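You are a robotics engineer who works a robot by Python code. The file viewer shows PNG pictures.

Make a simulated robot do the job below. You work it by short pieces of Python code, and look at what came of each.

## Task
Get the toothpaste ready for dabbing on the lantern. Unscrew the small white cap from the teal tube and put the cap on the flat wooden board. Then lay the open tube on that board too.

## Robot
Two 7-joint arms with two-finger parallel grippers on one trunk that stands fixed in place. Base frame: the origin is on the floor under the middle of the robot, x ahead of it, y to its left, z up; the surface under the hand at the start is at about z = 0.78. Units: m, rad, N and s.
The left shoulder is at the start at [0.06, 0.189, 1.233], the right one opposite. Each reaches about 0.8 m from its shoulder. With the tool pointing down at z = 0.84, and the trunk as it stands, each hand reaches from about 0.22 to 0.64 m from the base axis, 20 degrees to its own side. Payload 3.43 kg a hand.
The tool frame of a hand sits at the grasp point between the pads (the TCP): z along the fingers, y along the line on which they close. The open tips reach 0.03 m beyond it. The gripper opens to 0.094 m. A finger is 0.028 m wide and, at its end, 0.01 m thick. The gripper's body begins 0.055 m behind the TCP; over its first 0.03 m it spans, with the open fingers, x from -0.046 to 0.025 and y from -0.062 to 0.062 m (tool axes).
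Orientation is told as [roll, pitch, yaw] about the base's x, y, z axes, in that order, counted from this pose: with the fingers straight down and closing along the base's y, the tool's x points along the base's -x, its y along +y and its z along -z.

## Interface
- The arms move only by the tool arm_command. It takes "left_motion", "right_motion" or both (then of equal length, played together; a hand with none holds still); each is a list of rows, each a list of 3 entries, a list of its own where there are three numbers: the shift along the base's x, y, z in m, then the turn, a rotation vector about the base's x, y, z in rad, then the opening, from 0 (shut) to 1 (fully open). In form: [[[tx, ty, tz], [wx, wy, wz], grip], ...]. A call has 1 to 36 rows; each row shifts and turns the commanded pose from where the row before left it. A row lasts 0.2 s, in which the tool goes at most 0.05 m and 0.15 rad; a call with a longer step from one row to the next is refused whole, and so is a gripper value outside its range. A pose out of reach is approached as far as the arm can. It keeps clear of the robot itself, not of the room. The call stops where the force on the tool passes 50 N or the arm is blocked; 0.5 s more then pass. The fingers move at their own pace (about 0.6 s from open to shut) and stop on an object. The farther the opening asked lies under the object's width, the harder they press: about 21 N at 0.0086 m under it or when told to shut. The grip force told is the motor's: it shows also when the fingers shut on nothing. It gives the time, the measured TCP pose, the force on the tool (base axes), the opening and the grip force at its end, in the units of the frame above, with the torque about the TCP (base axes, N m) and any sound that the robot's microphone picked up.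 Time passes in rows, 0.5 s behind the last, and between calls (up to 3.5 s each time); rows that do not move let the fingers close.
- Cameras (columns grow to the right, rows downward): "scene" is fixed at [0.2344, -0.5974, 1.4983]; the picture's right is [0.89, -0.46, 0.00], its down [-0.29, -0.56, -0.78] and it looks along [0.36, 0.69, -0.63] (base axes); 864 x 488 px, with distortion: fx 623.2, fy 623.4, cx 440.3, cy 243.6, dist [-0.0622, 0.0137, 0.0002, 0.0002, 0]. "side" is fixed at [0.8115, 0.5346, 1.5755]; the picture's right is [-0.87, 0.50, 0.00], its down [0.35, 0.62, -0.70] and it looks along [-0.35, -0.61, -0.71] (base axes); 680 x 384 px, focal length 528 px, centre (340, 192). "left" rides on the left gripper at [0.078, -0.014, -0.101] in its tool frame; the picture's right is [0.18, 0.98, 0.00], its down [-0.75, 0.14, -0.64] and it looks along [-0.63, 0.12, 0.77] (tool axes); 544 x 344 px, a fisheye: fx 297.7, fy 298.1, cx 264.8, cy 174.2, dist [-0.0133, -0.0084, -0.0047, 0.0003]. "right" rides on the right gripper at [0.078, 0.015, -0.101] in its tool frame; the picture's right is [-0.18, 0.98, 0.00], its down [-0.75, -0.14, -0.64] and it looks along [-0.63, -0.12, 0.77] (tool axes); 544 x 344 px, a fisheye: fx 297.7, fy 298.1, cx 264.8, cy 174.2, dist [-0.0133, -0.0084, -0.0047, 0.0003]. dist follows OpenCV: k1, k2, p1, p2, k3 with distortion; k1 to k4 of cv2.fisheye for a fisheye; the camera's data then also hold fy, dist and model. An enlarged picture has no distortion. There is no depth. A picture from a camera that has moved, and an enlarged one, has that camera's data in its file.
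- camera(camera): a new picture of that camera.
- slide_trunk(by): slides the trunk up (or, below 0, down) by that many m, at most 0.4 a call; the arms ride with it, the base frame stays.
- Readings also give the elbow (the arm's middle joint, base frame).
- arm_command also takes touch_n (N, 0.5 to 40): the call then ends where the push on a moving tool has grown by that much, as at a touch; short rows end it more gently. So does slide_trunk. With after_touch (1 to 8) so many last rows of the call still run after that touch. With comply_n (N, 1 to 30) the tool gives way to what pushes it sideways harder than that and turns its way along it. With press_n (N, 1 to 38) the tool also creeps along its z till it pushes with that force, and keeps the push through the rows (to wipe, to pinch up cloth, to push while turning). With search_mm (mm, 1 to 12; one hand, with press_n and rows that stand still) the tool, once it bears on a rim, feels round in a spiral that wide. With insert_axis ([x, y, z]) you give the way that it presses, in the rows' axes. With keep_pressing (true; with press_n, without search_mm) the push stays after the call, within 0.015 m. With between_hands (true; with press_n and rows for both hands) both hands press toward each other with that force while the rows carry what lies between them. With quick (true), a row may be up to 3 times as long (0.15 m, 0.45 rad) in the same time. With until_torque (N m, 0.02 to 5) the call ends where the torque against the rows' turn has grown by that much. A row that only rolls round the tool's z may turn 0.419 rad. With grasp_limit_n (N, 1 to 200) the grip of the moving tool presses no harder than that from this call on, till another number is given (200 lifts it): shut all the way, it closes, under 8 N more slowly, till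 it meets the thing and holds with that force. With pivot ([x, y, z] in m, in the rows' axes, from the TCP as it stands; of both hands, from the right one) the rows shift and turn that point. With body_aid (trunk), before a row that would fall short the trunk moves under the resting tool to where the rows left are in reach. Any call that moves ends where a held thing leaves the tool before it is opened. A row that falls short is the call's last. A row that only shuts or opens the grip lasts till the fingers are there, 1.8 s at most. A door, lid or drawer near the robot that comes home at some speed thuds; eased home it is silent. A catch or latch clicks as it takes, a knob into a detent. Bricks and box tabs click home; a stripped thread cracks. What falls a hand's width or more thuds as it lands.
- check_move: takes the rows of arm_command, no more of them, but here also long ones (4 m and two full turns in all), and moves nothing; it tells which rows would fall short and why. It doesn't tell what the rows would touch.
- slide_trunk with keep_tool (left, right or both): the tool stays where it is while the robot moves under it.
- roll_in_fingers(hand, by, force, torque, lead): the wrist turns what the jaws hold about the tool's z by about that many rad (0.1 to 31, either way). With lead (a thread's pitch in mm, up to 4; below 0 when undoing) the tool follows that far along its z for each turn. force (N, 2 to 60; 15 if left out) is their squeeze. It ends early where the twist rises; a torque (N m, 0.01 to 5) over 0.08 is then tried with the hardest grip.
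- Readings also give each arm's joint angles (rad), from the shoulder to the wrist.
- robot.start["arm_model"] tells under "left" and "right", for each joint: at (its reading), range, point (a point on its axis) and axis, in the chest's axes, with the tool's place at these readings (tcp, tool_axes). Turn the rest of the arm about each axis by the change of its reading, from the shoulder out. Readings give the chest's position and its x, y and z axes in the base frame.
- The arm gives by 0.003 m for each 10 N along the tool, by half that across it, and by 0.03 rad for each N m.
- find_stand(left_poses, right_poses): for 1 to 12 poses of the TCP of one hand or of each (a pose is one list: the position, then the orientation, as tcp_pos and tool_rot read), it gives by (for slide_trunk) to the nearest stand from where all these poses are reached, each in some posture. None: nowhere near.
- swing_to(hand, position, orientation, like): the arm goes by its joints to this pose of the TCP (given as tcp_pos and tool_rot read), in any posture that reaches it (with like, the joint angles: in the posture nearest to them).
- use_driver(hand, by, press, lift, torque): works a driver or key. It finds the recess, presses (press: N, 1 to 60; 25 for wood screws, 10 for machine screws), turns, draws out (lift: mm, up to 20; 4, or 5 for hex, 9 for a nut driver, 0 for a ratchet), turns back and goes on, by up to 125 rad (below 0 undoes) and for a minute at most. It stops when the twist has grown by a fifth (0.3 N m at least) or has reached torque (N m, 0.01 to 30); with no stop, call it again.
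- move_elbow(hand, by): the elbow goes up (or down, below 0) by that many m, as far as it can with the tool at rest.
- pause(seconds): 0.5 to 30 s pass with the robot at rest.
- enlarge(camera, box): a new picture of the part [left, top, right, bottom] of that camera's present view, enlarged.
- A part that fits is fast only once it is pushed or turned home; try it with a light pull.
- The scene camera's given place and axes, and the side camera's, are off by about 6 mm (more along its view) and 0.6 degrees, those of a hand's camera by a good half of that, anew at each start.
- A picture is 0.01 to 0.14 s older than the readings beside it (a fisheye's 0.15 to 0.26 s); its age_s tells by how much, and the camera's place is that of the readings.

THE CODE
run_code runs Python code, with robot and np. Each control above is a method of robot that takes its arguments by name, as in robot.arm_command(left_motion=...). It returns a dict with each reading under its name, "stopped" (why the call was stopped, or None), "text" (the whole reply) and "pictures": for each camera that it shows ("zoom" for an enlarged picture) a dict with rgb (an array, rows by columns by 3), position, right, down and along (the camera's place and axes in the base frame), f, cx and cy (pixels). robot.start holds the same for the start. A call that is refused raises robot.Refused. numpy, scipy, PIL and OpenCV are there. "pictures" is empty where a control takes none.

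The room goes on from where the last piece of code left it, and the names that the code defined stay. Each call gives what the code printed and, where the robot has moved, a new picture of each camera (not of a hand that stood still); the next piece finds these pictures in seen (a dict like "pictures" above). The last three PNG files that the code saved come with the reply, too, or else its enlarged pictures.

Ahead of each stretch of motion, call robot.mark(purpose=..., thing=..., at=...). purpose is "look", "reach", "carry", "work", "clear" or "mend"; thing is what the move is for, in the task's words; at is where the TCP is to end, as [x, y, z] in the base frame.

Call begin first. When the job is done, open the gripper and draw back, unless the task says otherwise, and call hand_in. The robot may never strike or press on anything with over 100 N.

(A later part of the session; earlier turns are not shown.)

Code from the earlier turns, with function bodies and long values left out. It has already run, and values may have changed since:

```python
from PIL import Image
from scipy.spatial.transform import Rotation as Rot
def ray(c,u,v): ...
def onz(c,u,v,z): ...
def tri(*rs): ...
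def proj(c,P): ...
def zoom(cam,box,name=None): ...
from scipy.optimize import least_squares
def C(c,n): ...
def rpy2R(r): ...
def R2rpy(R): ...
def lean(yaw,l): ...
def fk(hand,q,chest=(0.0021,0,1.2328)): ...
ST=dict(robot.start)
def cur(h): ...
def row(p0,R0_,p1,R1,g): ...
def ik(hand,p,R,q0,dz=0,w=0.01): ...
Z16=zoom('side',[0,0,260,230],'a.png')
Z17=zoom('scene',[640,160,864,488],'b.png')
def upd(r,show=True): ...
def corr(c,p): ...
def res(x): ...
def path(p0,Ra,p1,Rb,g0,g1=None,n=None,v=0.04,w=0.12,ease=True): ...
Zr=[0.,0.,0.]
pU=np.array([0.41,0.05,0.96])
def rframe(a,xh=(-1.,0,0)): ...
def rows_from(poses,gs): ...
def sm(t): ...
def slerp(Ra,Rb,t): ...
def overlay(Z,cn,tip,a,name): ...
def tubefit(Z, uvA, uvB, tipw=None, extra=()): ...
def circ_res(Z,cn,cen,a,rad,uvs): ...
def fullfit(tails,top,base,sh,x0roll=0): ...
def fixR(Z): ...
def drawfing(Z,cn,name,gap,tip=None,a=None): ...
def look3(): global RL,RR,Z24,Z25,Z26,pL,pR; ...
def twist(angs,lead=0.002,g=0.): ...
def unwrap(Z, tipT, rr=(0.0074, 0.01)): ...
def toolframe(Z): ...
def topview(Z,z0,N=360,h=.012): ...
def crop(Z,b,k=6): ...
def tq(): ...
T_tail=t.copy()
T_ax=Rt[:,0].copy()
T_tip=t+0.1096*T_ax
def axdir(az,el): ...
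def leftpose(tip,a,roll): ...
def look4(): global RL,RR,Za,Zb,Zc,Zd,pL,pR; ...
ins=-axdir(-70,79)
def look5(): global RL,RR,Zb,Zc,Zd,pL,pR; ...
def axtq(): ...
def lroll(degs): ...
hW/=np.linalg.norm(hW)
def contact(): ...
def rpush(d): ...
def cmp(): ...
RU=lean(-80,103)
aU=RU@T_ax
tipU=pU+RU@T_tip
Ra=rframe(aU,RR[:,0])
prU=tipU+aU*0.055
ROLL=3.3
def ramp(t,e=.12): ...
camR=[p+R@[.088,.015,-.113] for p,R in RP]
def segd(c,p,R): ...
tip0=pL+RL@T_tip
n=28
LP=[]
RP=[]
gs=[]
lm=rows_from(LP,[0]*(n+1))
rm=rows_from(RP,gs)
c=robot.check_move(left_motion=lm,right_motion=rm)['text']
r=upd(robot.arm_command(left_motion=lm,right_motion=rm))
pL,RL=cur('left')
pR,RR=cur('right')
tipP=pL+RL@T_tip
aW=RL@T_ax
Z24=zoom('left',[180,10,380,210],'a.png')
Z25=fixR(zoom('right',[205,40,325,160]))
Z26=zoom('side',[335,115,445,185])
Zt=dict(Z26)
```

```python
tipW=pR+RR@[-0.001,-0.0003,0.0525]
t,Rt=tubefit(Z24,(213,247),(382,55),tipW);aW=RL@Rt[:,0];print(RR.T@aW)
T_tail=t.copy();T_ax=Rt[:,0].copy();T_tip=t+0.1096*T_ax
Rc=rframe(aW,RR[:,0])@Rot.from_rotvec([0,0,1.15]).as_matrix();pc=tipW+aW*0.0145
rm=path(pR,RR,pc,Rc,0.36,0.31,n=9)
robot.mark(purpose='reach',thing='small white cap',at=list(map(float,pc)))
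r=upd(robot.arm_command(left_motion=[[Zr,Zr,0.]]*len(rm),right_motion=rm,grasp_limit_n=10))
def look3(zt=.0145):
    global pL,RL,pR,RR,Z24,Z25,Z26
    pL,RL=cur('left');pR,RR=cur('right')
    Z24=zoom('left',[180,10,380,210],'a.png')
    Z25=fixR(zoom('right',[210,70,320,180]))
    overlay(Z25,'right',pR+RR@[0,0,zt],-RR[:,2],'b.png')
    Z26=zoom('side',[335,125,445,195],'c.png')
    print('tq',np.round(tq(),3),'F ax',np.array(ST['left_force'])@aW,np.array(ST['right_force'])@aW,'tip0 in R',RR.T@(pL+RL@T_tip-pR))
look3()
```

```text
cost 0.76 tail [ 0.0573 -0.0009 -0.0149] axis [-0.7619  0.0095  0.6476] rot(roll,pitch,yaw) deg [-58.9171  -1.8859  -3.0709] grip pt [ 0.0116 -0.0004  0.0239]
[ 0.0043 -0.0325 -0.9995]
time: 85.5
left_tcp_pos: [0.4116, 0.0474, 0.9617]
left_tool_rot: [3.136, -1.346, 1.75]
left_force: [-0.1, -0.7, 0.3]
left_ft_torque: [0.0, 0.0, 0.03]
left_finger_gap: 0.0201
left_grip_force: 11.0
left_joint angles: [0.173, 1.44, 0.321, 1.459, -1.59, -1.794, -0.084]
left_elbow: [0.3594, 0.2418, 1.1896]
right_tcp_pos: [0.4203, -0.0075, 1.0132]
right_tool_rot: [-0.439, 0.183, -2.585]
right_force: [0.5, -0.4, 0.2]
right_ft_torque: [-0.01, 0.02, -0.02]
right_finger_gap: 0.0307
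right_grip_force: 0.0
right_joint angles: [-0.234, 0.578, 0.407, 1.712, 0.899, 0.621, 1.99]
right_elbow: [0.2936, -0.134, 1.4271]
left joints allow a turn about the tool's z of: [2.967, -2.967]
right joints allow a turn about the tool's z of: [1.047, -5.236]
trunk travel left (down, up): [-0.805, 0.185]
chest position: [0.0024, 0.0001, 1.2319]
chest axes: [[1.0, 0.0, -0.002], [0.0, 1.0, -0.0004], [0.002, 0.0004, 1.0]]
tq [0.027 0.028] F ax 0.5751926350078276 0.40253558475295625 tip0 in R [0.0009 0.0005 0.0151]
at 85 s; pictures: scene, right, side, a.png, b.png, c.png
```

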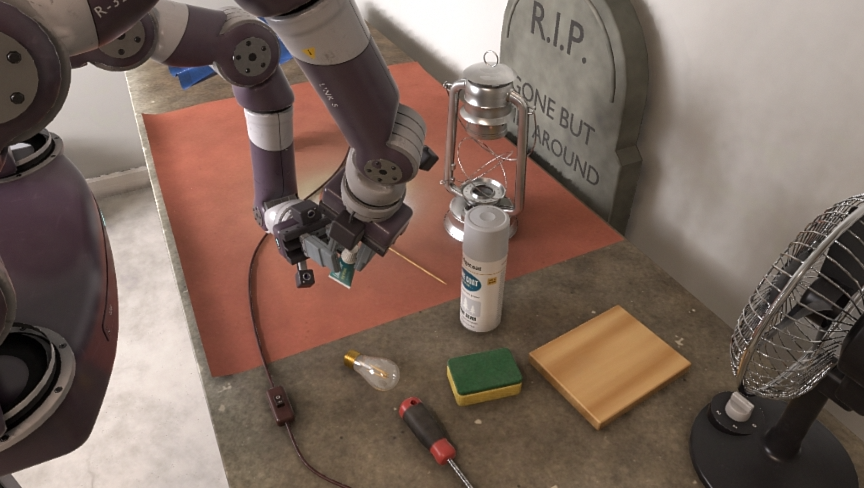

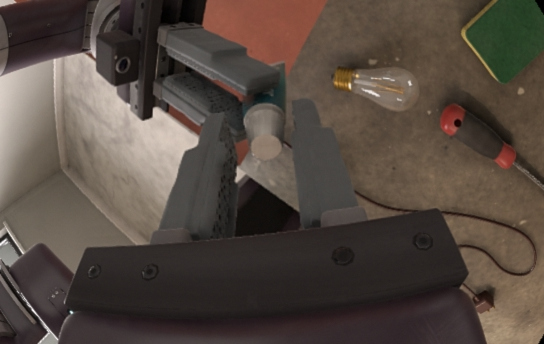

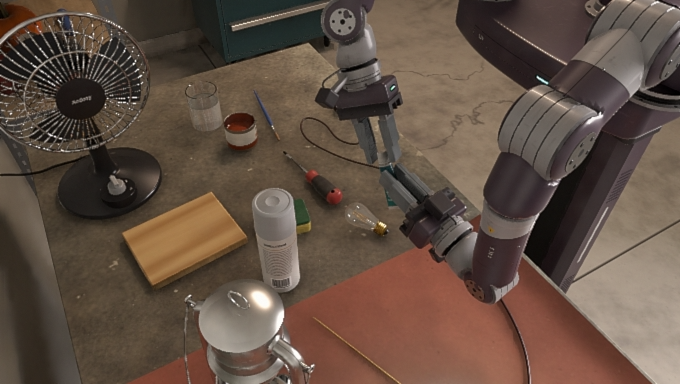

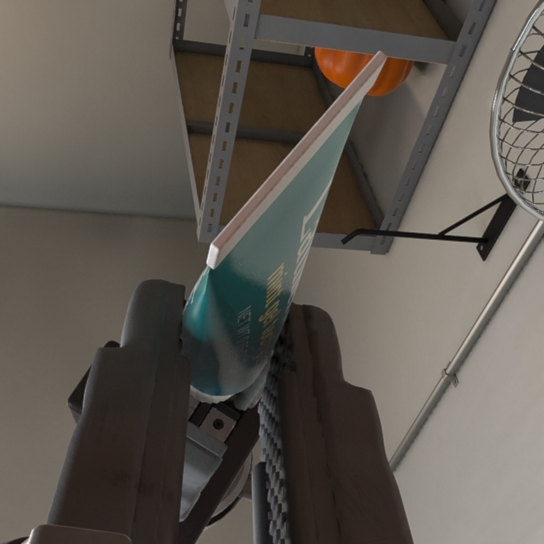

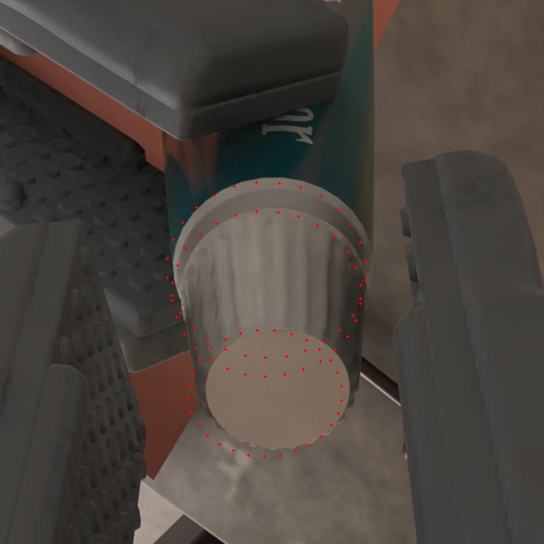

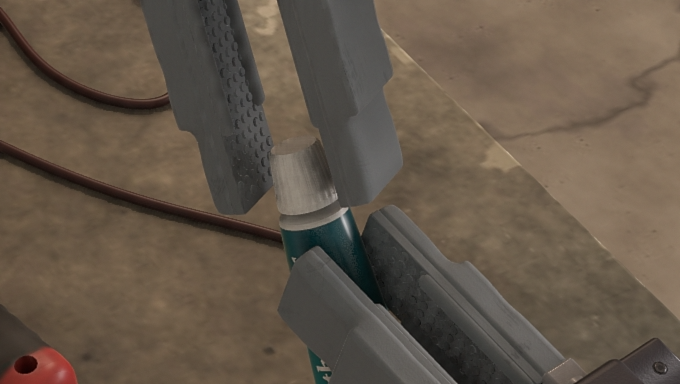

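```python
aW=RR@np.array([0,0.018,-1]);aW/=np.linalg.norm(aW)
tipW=pR+RR@[0.0002,0.001,0.0148];Rc=rframe(aW,RR[:,0]);pc=tipW+aW*0.0145
robot.mark(purpose='work',thing='small white cap',at=list(map(float,pc+aW*0.002)))
r=upd(robot.arm_command(right_motion=[row(pR,RR,pc,Rc,0.27),[Zr,Zr,0.]],grasp_limit_n=12),False)
print(ST['right_finger_gap'],ST['right_grip_force'],ST['right_force'])
RR=Rc
r=upd(robot.arm_command(right_motion=twist([.08,.16,.25]+[.33]*12+[.25,.12],0.0025),until_torque=0.13))
look3()
```

```text
0.0178 12.0 [-1.5, 1.1, -0.1]
time: 90.5
left_tcp_pos: [0.4113, 0.0474, 0.9618]
left_tool_rot: [3.128, -1.345, 1.757]
left_force: [-1.0, 0.9, 2.0]
left_ft_torque: [-0.03, -0.04, -0.02]
left_finger_gap: 0.0201
left_grip_force: 11.4
left_joint angles: [0.173, 1.442, 0.321, 1.457, -1.592, -1.794, -0.084]
left_elbow: [0.3594, 0.2418, 1.1896]
right_tcp_pos: [0.4207, -0.0094, 1.0122]
right_tool_rot: [-0.258, -0.422, 2.331]
right_force: [2.0, -0.1, -0.5]
right_ft_torque: [-0.04, -0.03, -0.03]
right_finger_gap: 0.0178
right_grip_force: 12.0
right_joint angles: [-0.22, 0.216, 1.129, 1.152, 0.738, 0.775, -2.628]
right_elbow: [0.2519, -0.1465, 1.3879]
right joints allow a turn about the tool's z of: [5.76, -0.524]
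trunk travel left (down, up): [-0.805, 0.185]
chest position: [0.0022, 0.0001, 1.2319]
chest axes: [[1.0, 0.0, -0.0019], [0.0, 1.0, -0.0003], [0.0019, 0.0003, 1.0]]
tq [-0.002  0.016] F ax 1.255501913884911 -0.2061904557901397 tip0 in R [-0.0014 -0.0015  0.015 ]
at 90 s; pictures: scene, right, side, a.png, b.png, c.png
```

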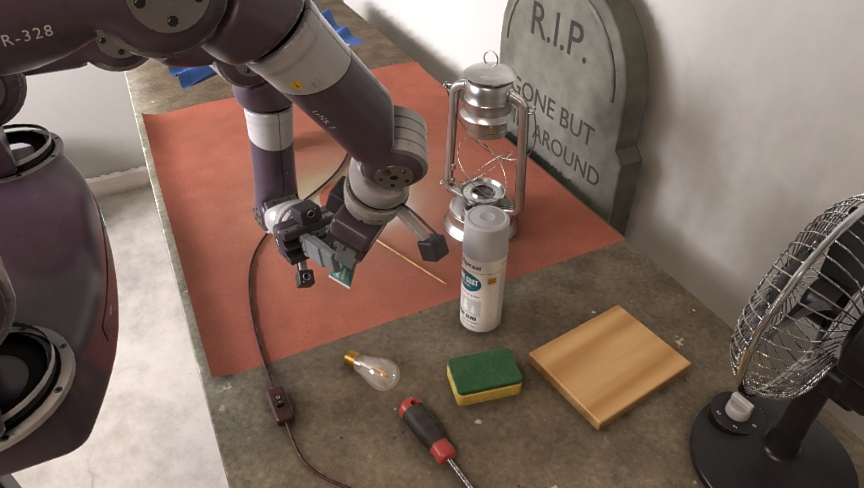

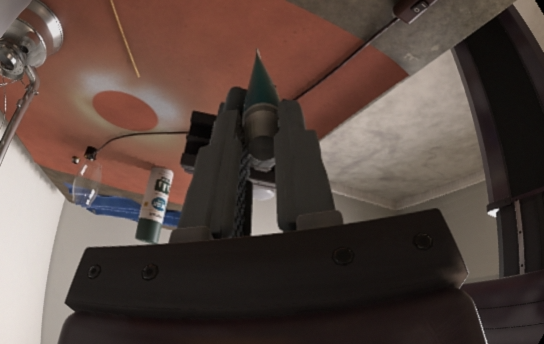

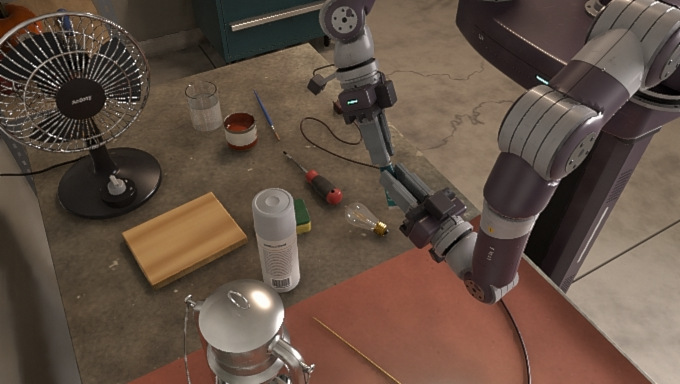

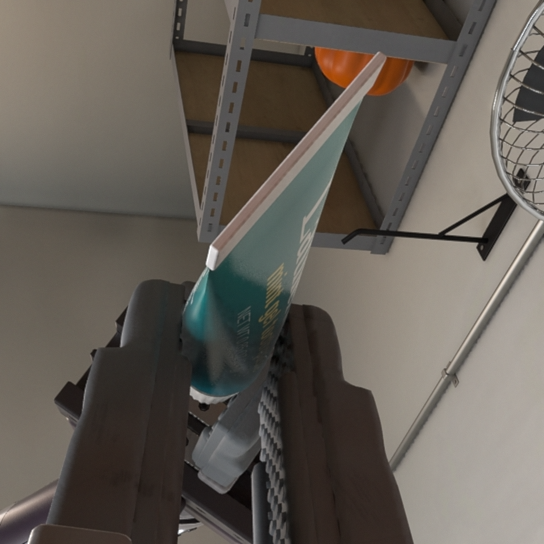

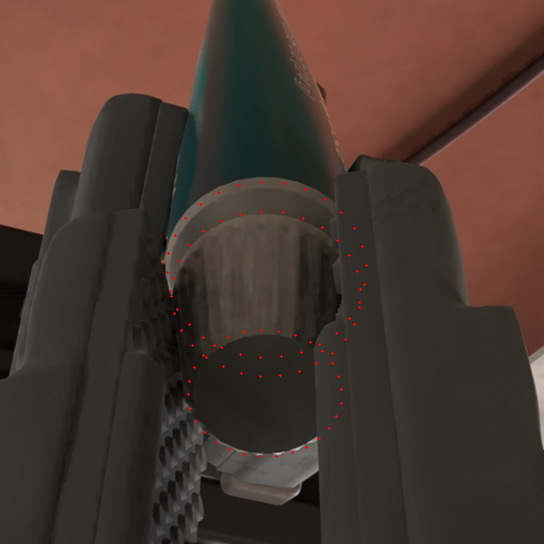

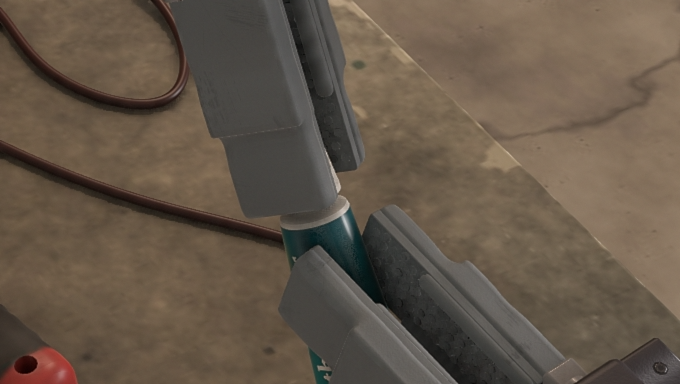

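```python
robot.mark(purpose='work',thing='small white cap',at=list(map(float,pR+aW*0.002)))
def pull(d=.0016):
    r=upd(robot.arm_command(right_motion=[[list(map(float,aW*d/2)),Zr,0.]]*2+[[Zr,Zr,0.]]*2),False)
    print('pull',np.array(r['left_mean force'])@aW,np.array(r['right_mean force'])@aW,r['right_mean force'],ST['right_finger_gap'],ST['left_finger_gap'],r['stopped'])
    return r
r=pull();look3()
```

```text
pull 2.335463926153475 -2.981078288159613 [0.5, 0.98, -2.92] 0.0178 0.0201 None
tq [-0.004 -0.004] F ax 1.9945392490916074 -3.205084969466856 tip0 in R [-0.002  -0.0013  0.0149]
at 91 s; pictures: scene, side, a.png, b.png, c.png
```

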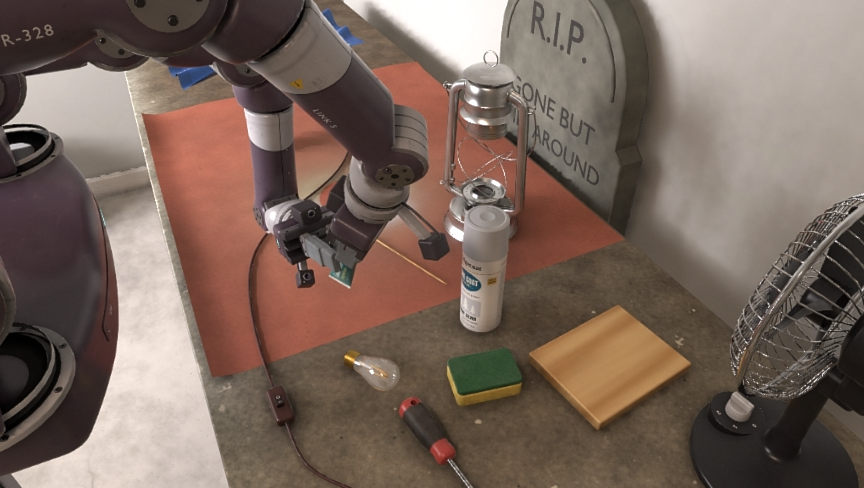

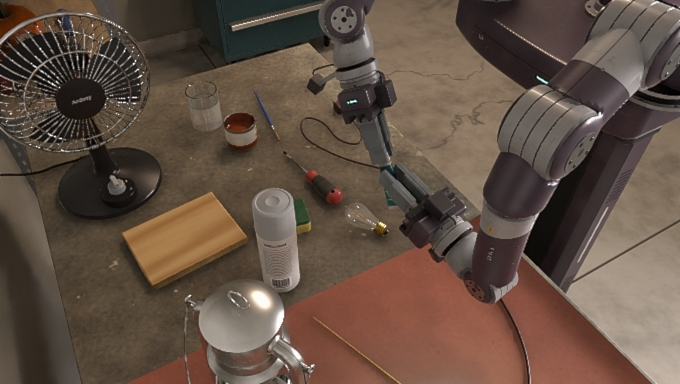

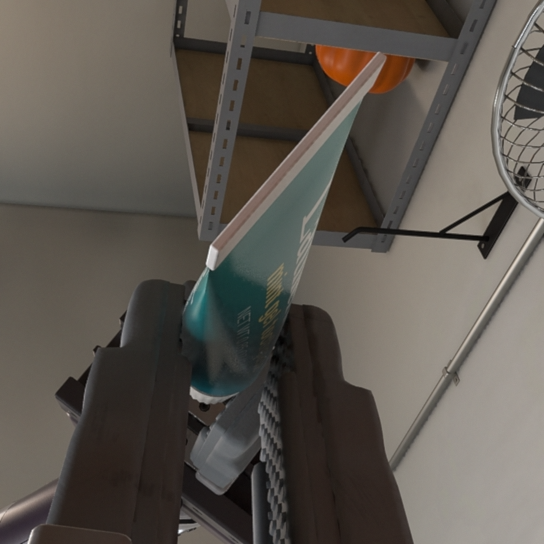

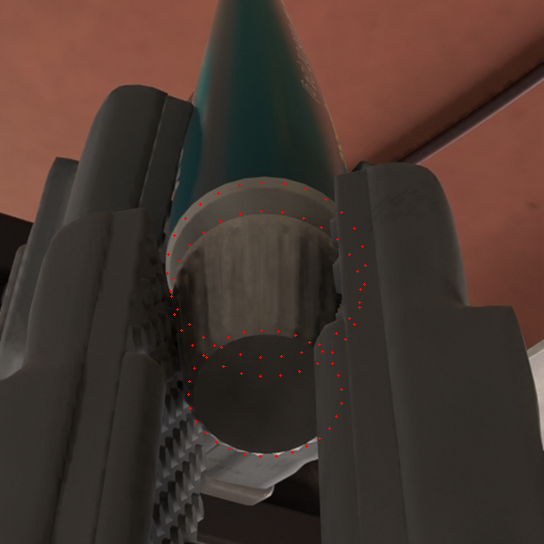

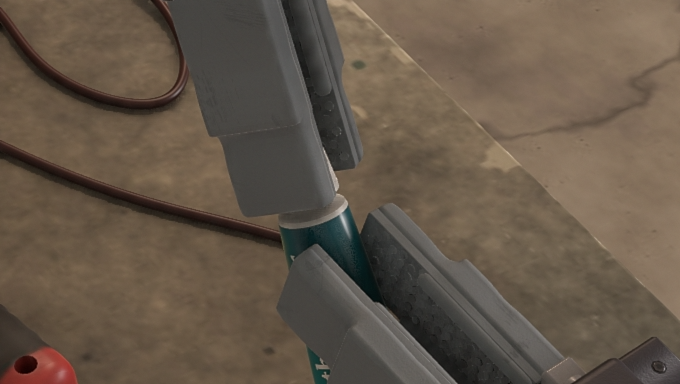

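```python
def stroke():
    A=[.08,.16,.25]+[.33]*12+[.25,.12]
    B=np.array([.15,.3]+[.4]*10+[.25,.12]);B*=sum(A)/B.sum()
    f=lambda v:list(map(float,v))
    rows=[[f(-aW*0.0022),Zr,0.],[Zr,Zr,0.31]]+[[Zr,f(-aW*b),0.31] for b in B]+[[Zr,Zr,0.]]
    r=upd(robot.arm_command(right_motion=rows),False)
    print(ST['right_finger_gap'],ST['right_grip_force'],ST['right_force'],ST['left_finger_gap'],r['stopped'])
    assert 0.0165<ST['right_finger_gap']<0.0195 and not r['stopped'] and np.linalg.norm(ST['right_force'])<4
    rows=[[f(aW*0.0025*a/6.283),f(aW*a),0.] for a in A]+[[f(aW*.0008),Zr,0.]]*2+[[Zr,Zr,0.]]*2
    r=upd(robot.arm_command(right_motion=rows,until_torque=0.13))
    print('pull',np.array(r.get('left_mean force',Zr))@aW,np.array(r.get('right_mean force',Zr))@aW)
robot.mark(purpose='work',thing='small white cap',at=list(map(float,pR+aW*0.002)))
stroke();look3()
```

```text
0.0178 11.9 [0.5, -0.4, 0.4] 0.0201 None
time: 100.5
left_tcp_pos: [0.4125, 0.0461, 0.9616]
left_tool_rot: [3.135, -1.348, 1.75]
left_force: [-0.9, 0.1, -0.6]
left_mean force: [-0.16, -0.15, -0.84]
left_ft_torque: [0.01, -0.01, -0.01]
left_finger_gap: 0.0201
left_grip_force: 10.9
left_joint angles: [0.173, 1.44, 0.321, 1.459, -1.588, -1.794, -0.084]
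left_elbow: [0.3657, 0.2401, 1.1892]
right_tcp_pos: [0.4207, -0.0111, 1.0162]
right_tool_rot: [-0.256, -0.43, 2.33]
right_force: [0.1, 0.0, -0.4]
right_mean force: [-0.42, 0.05, 0.56]
right_ft_torque: [0.05, 0.01, 0.01]
right_finger_gap: 0.0178
right_grip_force: 12.5
right_joint angles: [-0.215, 0.215, 1.121, 1.161, 0.735, 0.784, -2.63]
right_elbow: [0.2543, -0.1467, 1.3947]
right joints allow a turn about the tool's z of: [5.76, -0.524]
trunk travel left (down, up): [-0.805, 0.185]
chest position: [0.0023, 0.0003, 1.2319]
chest axes: [[1.0, 0.0, -0.0019], [0.0, 1.0, -0.0005], [0.0019, 0.0005, 1.0]]
pull -0.6871875553085591 0.4314236860785294
tq [-0.003 -0.009] F ax -0.6605426752068501 -0.3435129771733912 tip0 in R [ 0.0011 -0.0017  0.0189]
at 101 s; pictures: scene, side, a.png, b.png, c.png
```

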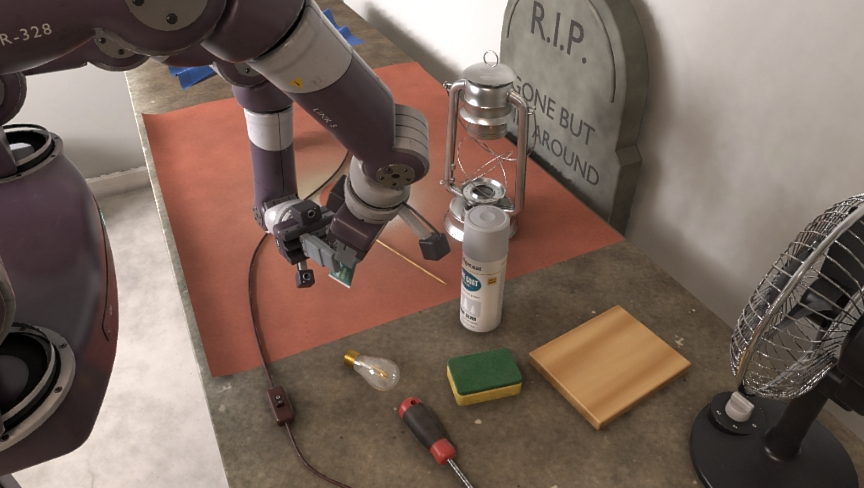

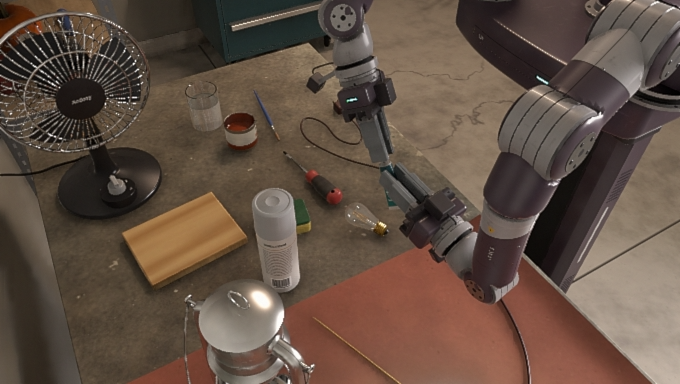

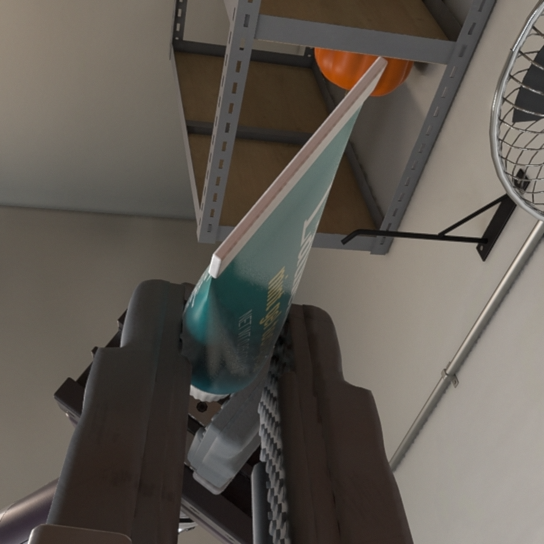

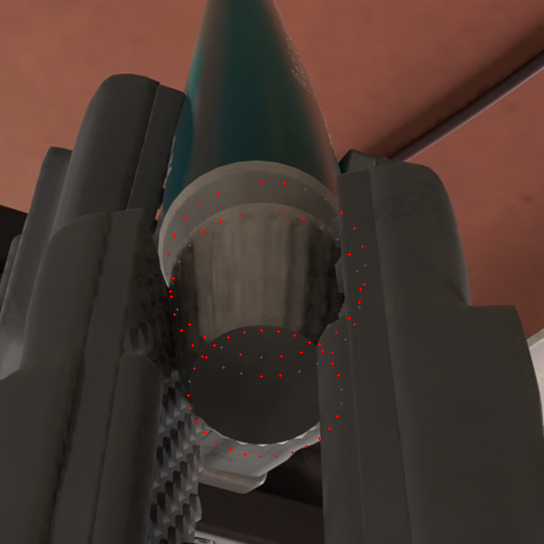

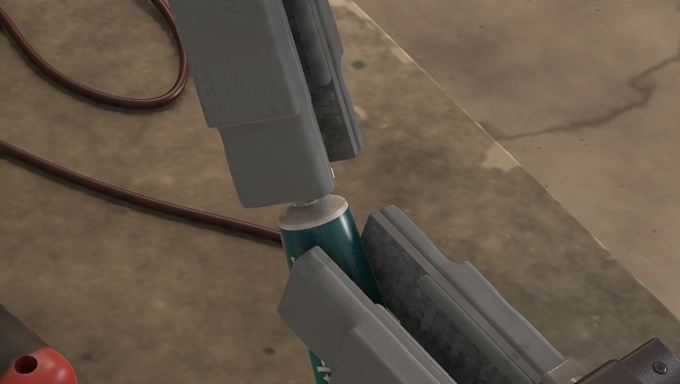

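```python
robot.mark(purpose='work',thing='small white cap (lift it off)',at=list(map(float,pR+aW*0.026)))
r=upd(robot.arm_command(right_motion=[[list(map(float,aW*d)),Zr,0.] for d in(.001,.0012,.0015,.002,.003,.004,.005,.005,.004)],touch_n=2.5))
look3()
```

```text
time: 103.0
left_tcp_pos: [0.4106, 0.0474, 0.962]
left_tool_rot: [3.135, -1.348, 1.75]
left_force: [-0.1, 0.0, 0.2]
left_ft_torque: [0.01, -0.01, 0.0]
left_finger_gap: 0.0201
left_grip_force: 11.3
left_joint angles: [0.173, 1.44, 0.321, 1.459, -1.588, -1.794, -0.084]
left_elbow: [0.3657, 0.2401, 1.1892]
right_tcp_pos: [0.4244, -0.0223, 1.0391]
right_tool_rot: [-0.256, -0.43, 2.329]
right_force: [-0.1, -0.7, -0.1]
right_ft_torque: [-0.01, -0.01, 0.01]
right_finger_gap: 0.0178
right_grip_force: 10.4
right_joint angles: [-0.185, 0.164, 1.089, 1.19, 0.693, 0.834, -2.601]
right_elbow: [0.2447, -0.1541, 1.4074]
right joints allow a turn about the tool's z of: [5.76, -0.524]
trunk travel left (down, up): [-0.805, 0.185]
chest position: [0.0023, 0.0001, 1.2319]
chest axes: [[1.0, 0.0, -0.0019], [0.0, 1.0, -0.0003], [0.0019, 0.0003, 1.0]]
tq [ 0.006 -0.012] F ax 0.16703360639094794 0.22496333356972512 tip0 in R [-0.0012  0.0005  0.045 ]
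at 103 s; pictures: scene, right, side, a.png, b.png, c.png
```

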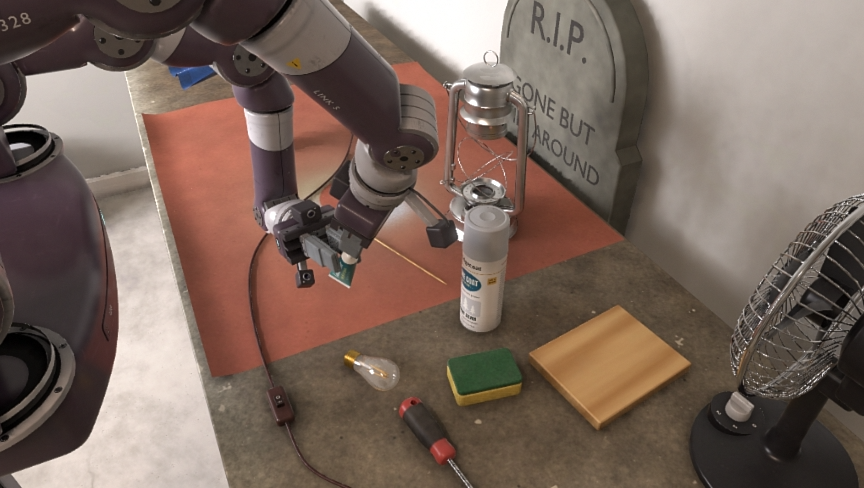

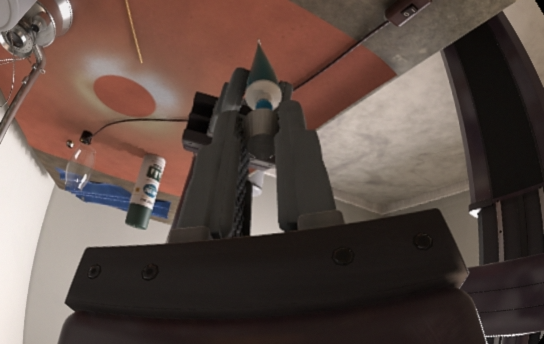

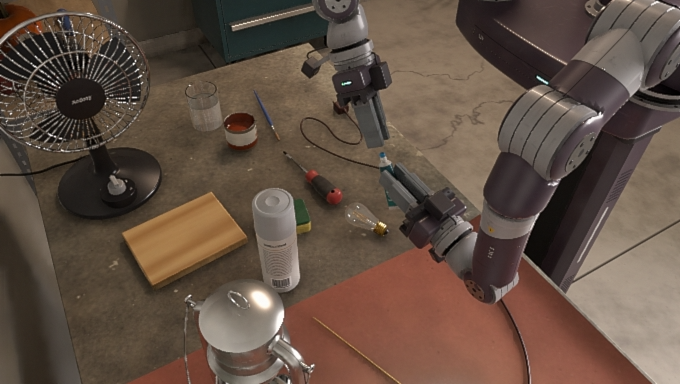

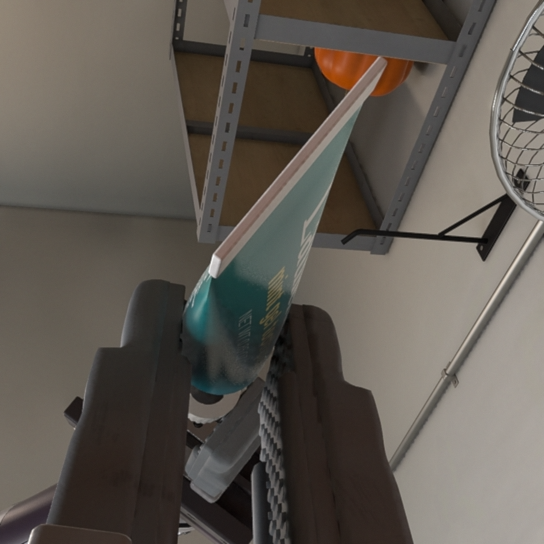

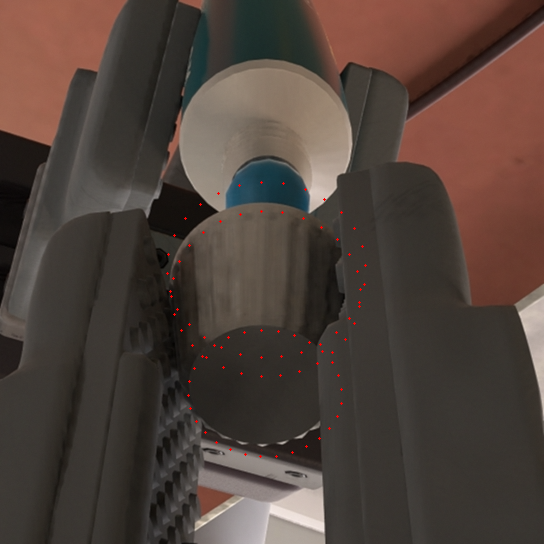

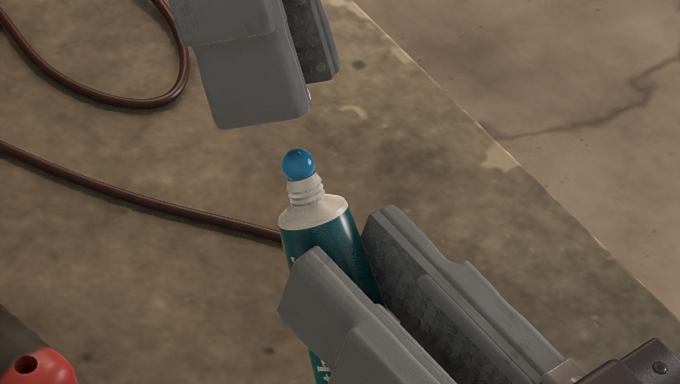

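```python
robot.mark(purpose='mend',thing='open tube (ease the squeeze)',at=list(map(float,pL)))
r=upd(robot.arm_command(left_motion=[[Zr,Zr,0.]],grasp_limit_n=3))
Zb1=zoom('side',[335,125,445,195])
Zl1=zoom('left',[180,10,380,210],'a.png')
Image.fromarray(np.hstack([crop(Z26,(255,130,365,250),5),crop(Zb1,(255,130,365,250),5)])).save('b.png')
```

```text
time: 103.4
left_tcp_pos: [0.4103, 0.0473, 0.9621]
left_tool_rot: [3.139, -1.348, 1.746]
left_force: [0.5, 0.2, 0.8]
left_mean force: [0.11, -0.36, -0.22]
left_ft_torque: [-0.01, 0.01, -0.01]
left_finger_gap: 0.0206
left_grip_force: 2.7
left_joint angles: [0.173, 1.44, 0.321, 1.459, -1.588, -1.794, -0.084]
left_elbow: [0.3657, 0.2401, 1.1892]
right_tcp_pos: [0.4244, -0.0222, 1.0391]
right_tool_rot: [-0.256, -0.43, 2.33]
right_force: [-0.4, -0.1, 0.1]
right_mean force: [-0.23, -0.12, -0.37]
right_ft_torque: [-0.01, 0.03, 0.0]
right_finger_gap: 0.0178
right_grip_force: 11.2
right_joint angles: [-0.185, 0.164, 1.089, 1.19, 0.693, 0.834, -2.602]
right_elbow: [0.2447, -0.1541, 1.4074]
left joints allow a turn about the tool's z of: [2.967, -2.967]
trunk travel left (down, up): [-0.805, 0.185]
chest position: [0.0023, 0.0001, 1.2319]
chest axes: [[1.0, 0.0, -0.0019], [0.0, 1.0, -0.0003], [0.0019, 0.0003, 1.0]]
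at 103 s; pictures: scene, side, a.png, b.png
```

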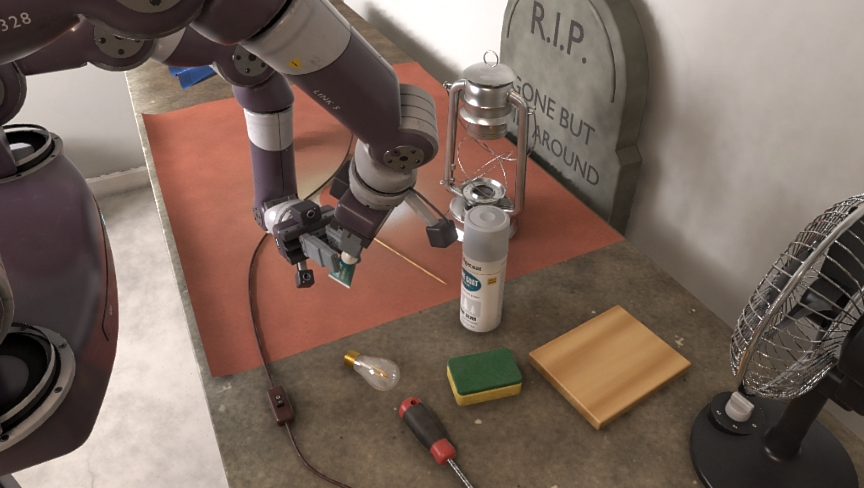

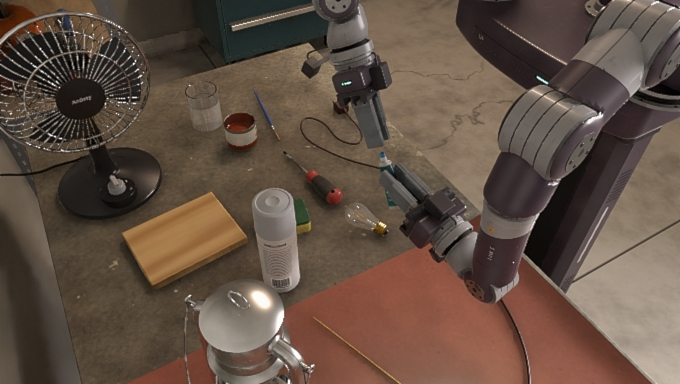

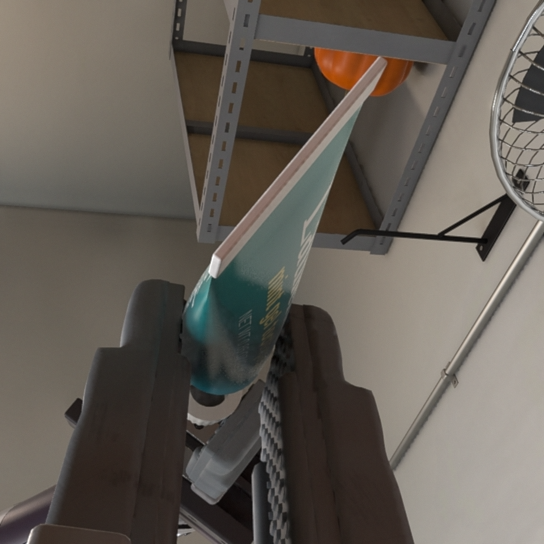

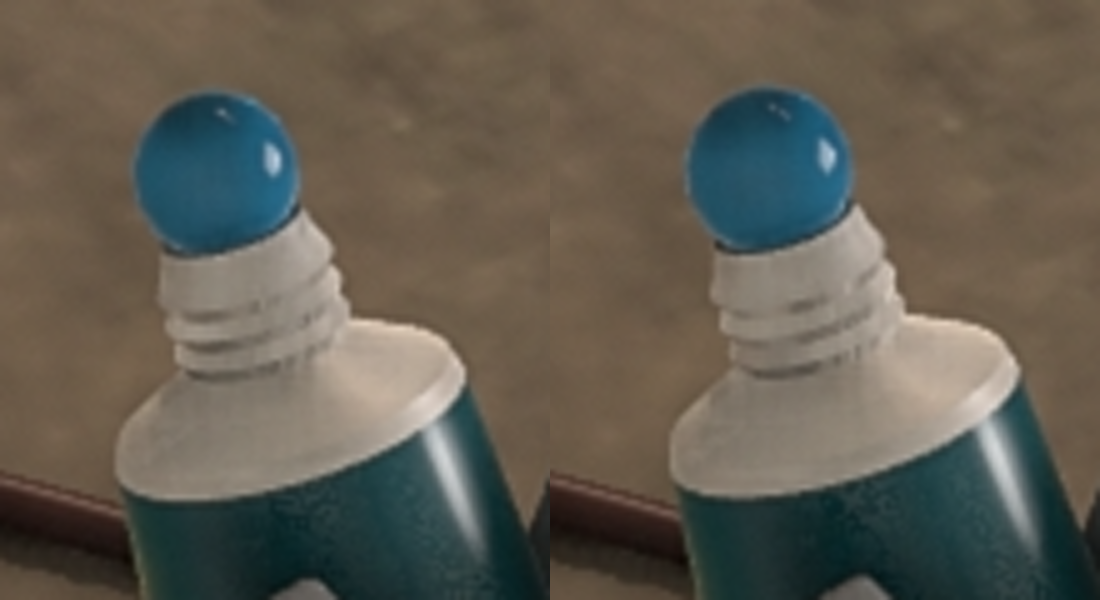

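```python
r=upd(robot.pause(seconds=1.5),False)
Zb2=zoom('side',[335,125,445,195])
Zl2=zoom('left',[180,10,380,210],'a.png')
def bead(Z):
    c=crop(Z,(270,135,330,190),8).astype(int);m=(c[...,2]-c[...,0])>25
    return 2*np.sqrt(m.sum()/np.pi)/8
print(bead(Z26),bead(Zb1),bead(Zb2),ST['left_finger_gap'],ST['left_grip_force'])
Image.fromarray(np.hstack([crop(Zb1,(255,130,365,250),5),crop(Zb2,(255,130,365,250),5)])).save('b.png')
Zc=zoom('scene',[310,215,400,295],'c.png')
```

```text
31.987298022338628 32.29985365810905 32.33617296072413 0.0207 3.8
at 105 s; pictures: scene, side, a.png, b.png, c.png
```

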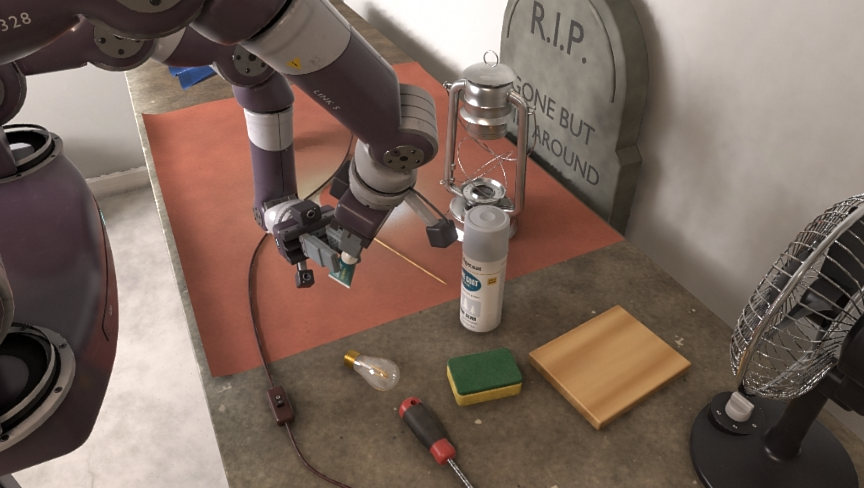

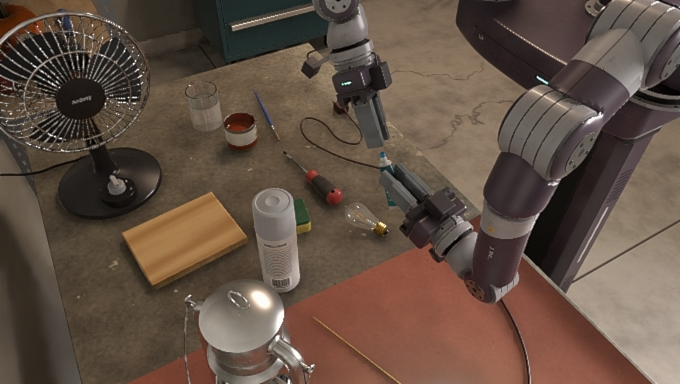

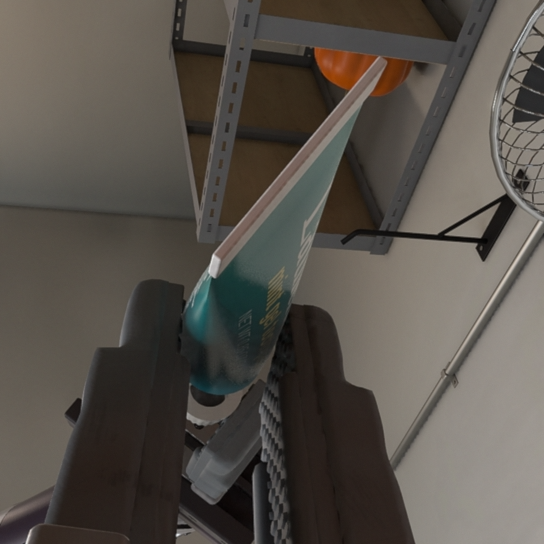

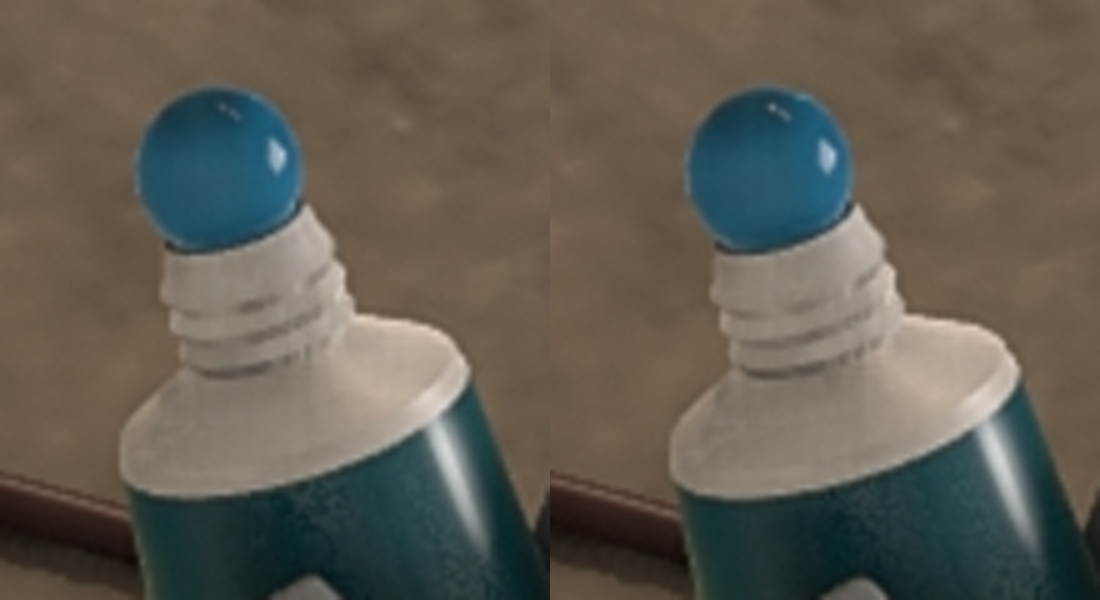

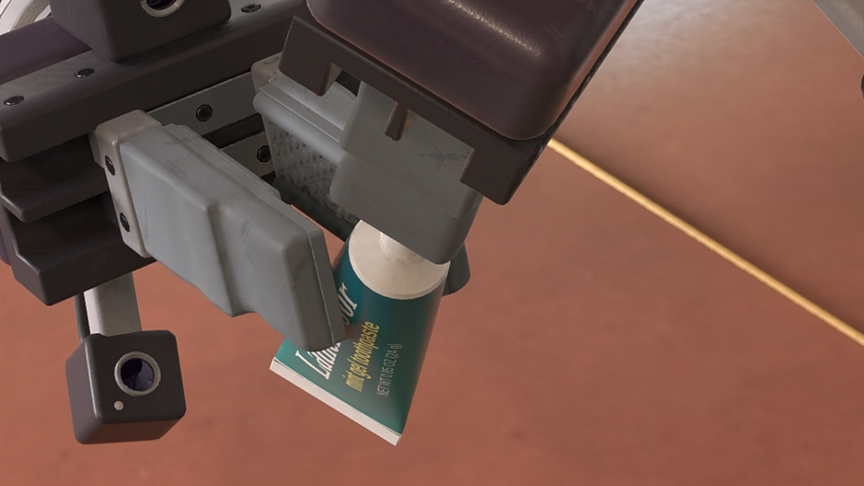

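```python
pL,RL=cur('left');pR,RR=cur('right')
def f(x):
    a=axdir(x[4],x[5]);r=[]
    e1=np.cross(a,[0,0,1.]);e1/=np.linalg.norm(e1);e2=np.cross(a,e1)
    P=np.array([x[:3]+x[3]*(e1*np.cos(t)+e2*np.sin(t)) for t in np.linspace(0,6.283,1500)])
    for Z,cn,uvs in((Z16,'side',[(250,130),(120,20),(110,255),(212,50),(215,215),(30,50),(20,220)]),(Z17,'scene',[(643,325),(665,260),(760,130),(858,57),(705,195)])):
        for u,v in uvs:
            o,d=ray(C(Z,cn),u,v);r.append(np.linalg.norm(np.cross(P-o,d),axis=1).min())
    return np.array(r)
s=least_squares(f,[.83,-.37,1.05,.13,95,10],x_scale=[.01]*4+[5,5],diff_step=1e-3);print('fan',s.x,np.abs(s.fun).max())
ZB=0.7963
for dz in(-.17,-.2,-.23):
  print('left hold',dz,ik('left',pL,RL,ST['left_joint angles'],dz))
  for l in(14,18,22):
    R=lean(-3,l);p=np.array([0.692,-0.222,ZB+0.003])-R@[0,0,.0345]
    q,e=ik('right',p,R,[0,1.2,0.2,0.7,0,0.8,0],dz);print(dz,l,q,round(e,4),round(np.linalg.norm(p-.205*R[:,2]-[.06,-.189,1.233+dz]),3))
sh=tri(ray(C(Zc,'scene'),397,258),ray(C(Zb2,'side'),314,212));print('shoulder',sh,RL.T@(sh[0]-pL))
t,Rt=tubefit(Zl2,(215,257),(383,59));T_tail=t.copy();T_ax=Rt[:,0].copy();T_tip=t+0.1096*T_ax;T_w=Rt[:,1].copy()
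```

```text
fan [ 0.8175 -0.3547  1.0496  0.128  98.0933  4.0781] 0.0026102186323137665
left hold -0.17 (array([ 0.1746,  0.8885,  0.3207,  1.9224, -1.5707, -1.7936,  0.0097]), np.float64(9.573123549407883e-07))
-0.17 14 [ 0.0517  1.2373  0.1978  0.5248 -0.0002  0.9374  0.0007] 0.0 0.576
-0.17 18 [ 0.0517  1.1445  0.2003  0.7426 -0.0003  0.7401  0.0008] 0.0 0.56
-0.17 22 [ 0.0516  1.0846  0.2015  0.8977 -0.0005  0.5739  0.001 ] 0.0 0.545
left hold -0.2 (array([ 0.1746,  0.7887,  0.3203,  1.9714, -1.5591, -1.7933,  0.0622]), np.float64(1.0969090503354014e-06))
-0.2 14 [ 0.0517  1.2169  0.0728  0.6574 -0.0002  0.9499  0.0007] 0.0002 0.575
-0.2 18 [ 0.0516  1.0851  0.2001  0.7556 -0.0003  0.7866  0.0008] 0.0 0.559
-0.2 22 [ 0.0516  1.0234  0.2013  0.9114 -0.0004  0.6216  0.001 ] 0.0 0.543
left hold -0.23 (array([ 0.1746,  0.6887,  0.3198,  2.0099, -1.5451, -1.7921,  0.1258]), np.float64(1.241257818429687e-06))
-0.23 14 [ 0.0517  1.2692 -0.1964  0.8652 -0.0002  0.9499  0.0007] 0.0108 0.576
-0.23 18 [ 0.0516  1.0341  0.1997  0.7506 -0.0002  0.8431  0.0008] 0.0 0.559
-0.23 22 [ 0.0516  0.9691  0.2009  0.9101 -0.0004  0.6775  0.0009] 0.0 0.543
shoulder (array([0.4154, 0.0084, 0.9781]), [np.float64(5.797739214206124e-06), np.float64(5.797739214203072e-06)]) [-0.0069 -0.0017  0.0417]
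cost 0.0 tail [ 0.0569 -0.0004 -0.0156] axis [-0.7528  0.0005  0.6583] rot(roll,pitch,yaw) deg [-59.6084  -0.8688  -3.1346] grip pt [ 0.0118 -0.0003  0.0239]
at 105 s; pictures: none, as the robot has not moved
```

```python
DZ=-0.22
RB=lean(-3,17);pB=np.array([0.694,-0.218,ZB+0.003])-RB@[0,0,.0345]
pB1=pB+[0,0,0.025-DZ]
n=21;RP=[]
for i in range(n+1):
    t_=i/n;b=pR+aW*0.03*sm(t_/.25);u_=sm((t_-.05)/.95)
    RP.append((b+(pB1-b)*u_+np.array([0,-.04,0])*np.sin(np.pi*u_),slerp(RR,RB,ramp(t_,.12))))
rm=rows_from(RP,[0]*(n+1))
print(max(np.linalg.norm(x[1]) for x in rm),pB1)
print([round(float(np.linalg.norm(p+R@[0,0,.0345]-(pL+RL@T_tip))),3) for p,R in RP[:8]])
c=robot.check_move(right_motion=rm)['text'];print(c);assert 'every row' in c
robot.mark(purpose='carry',thing='small white cap, to the wooden board',at=list(map(float,pB)))
r=upd(robot.arm_command(right_motion=rm),False);print(r['stopped'],ST['right_tcp_pos'],ST['right_finger_gap'],ST['right_joint angles'])
assert not r['stopped']
r=upd(robot.slide_trunk(by=DZ,keep_tool='left'))
pL,RL=cur('left');pR,RR=cur('right')
Zl3=zoom('left',[180,10,380,210],'a.png')
Z25=fixR(zoom('right',[180,40,350,210],'b.png'))
Zb3=zoom('side',[335,125,445,195],'c.png')
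```

```text
0.12441526630402051 [ 0.6839 -0.2175  1.0773]
[0.011, 0.014, 0.022, 0.036, 0.053, 0.072, 0.091, 0.114]
every row is in reach
None [0.6843, -0.2178, 1.0761] 0.0178 [0.047, 1.012, 0.237, 0.668, 0.002, 0.925, -0.002]
time: 113.3
left_tcp_pos: [0.4123, 0.0462, 0.9633]
left_tool_rot: [3.139, -1.348, 1.746]
left_force: [-1.0, 0.2, -0.3]
left_ft_torque: [0.0, -0.05, 0.0]
left_finger_gap: 0.0206
left_grip_force: 3.5
left_joint angles: [0.173, 1.299, 0.337, 1.593, -1.59, -1.794, -0.093]
left_elbow: [0.3643, 0.2433, 1.1883]
right_tcp_pos: [0.6835, -0.2177, 1.0207]
right_tool_rot: [0.003, -0.293, -0.047]
right_force: [-1.0, 0.8, 0.2]
right_ft_torque: [0.0, 0.0, -0.02]
right_finger_gap: 0.0178
right_grip_force: 11.3
right_joint angles: [0.049, 1.018, 0.297, 0.623, 0.002, 0.909, -0.002]
right_elbow: [0.3575, -0.2033, 1.2841]
right hand out of reach, approached as far as the arm can: row 1
trunk travel left (down, up): [-0.765, 0.225]
chest position: [0.003, 0.0004, 1.1927]
chest axes: [[1.0, 0.0, -0.0026], [0.0, 1.0, 0.0], [0.0026, 0.0, 1.0]]
at 113 s; pictures: scene, right, side, a.png, b.png, c.png
```

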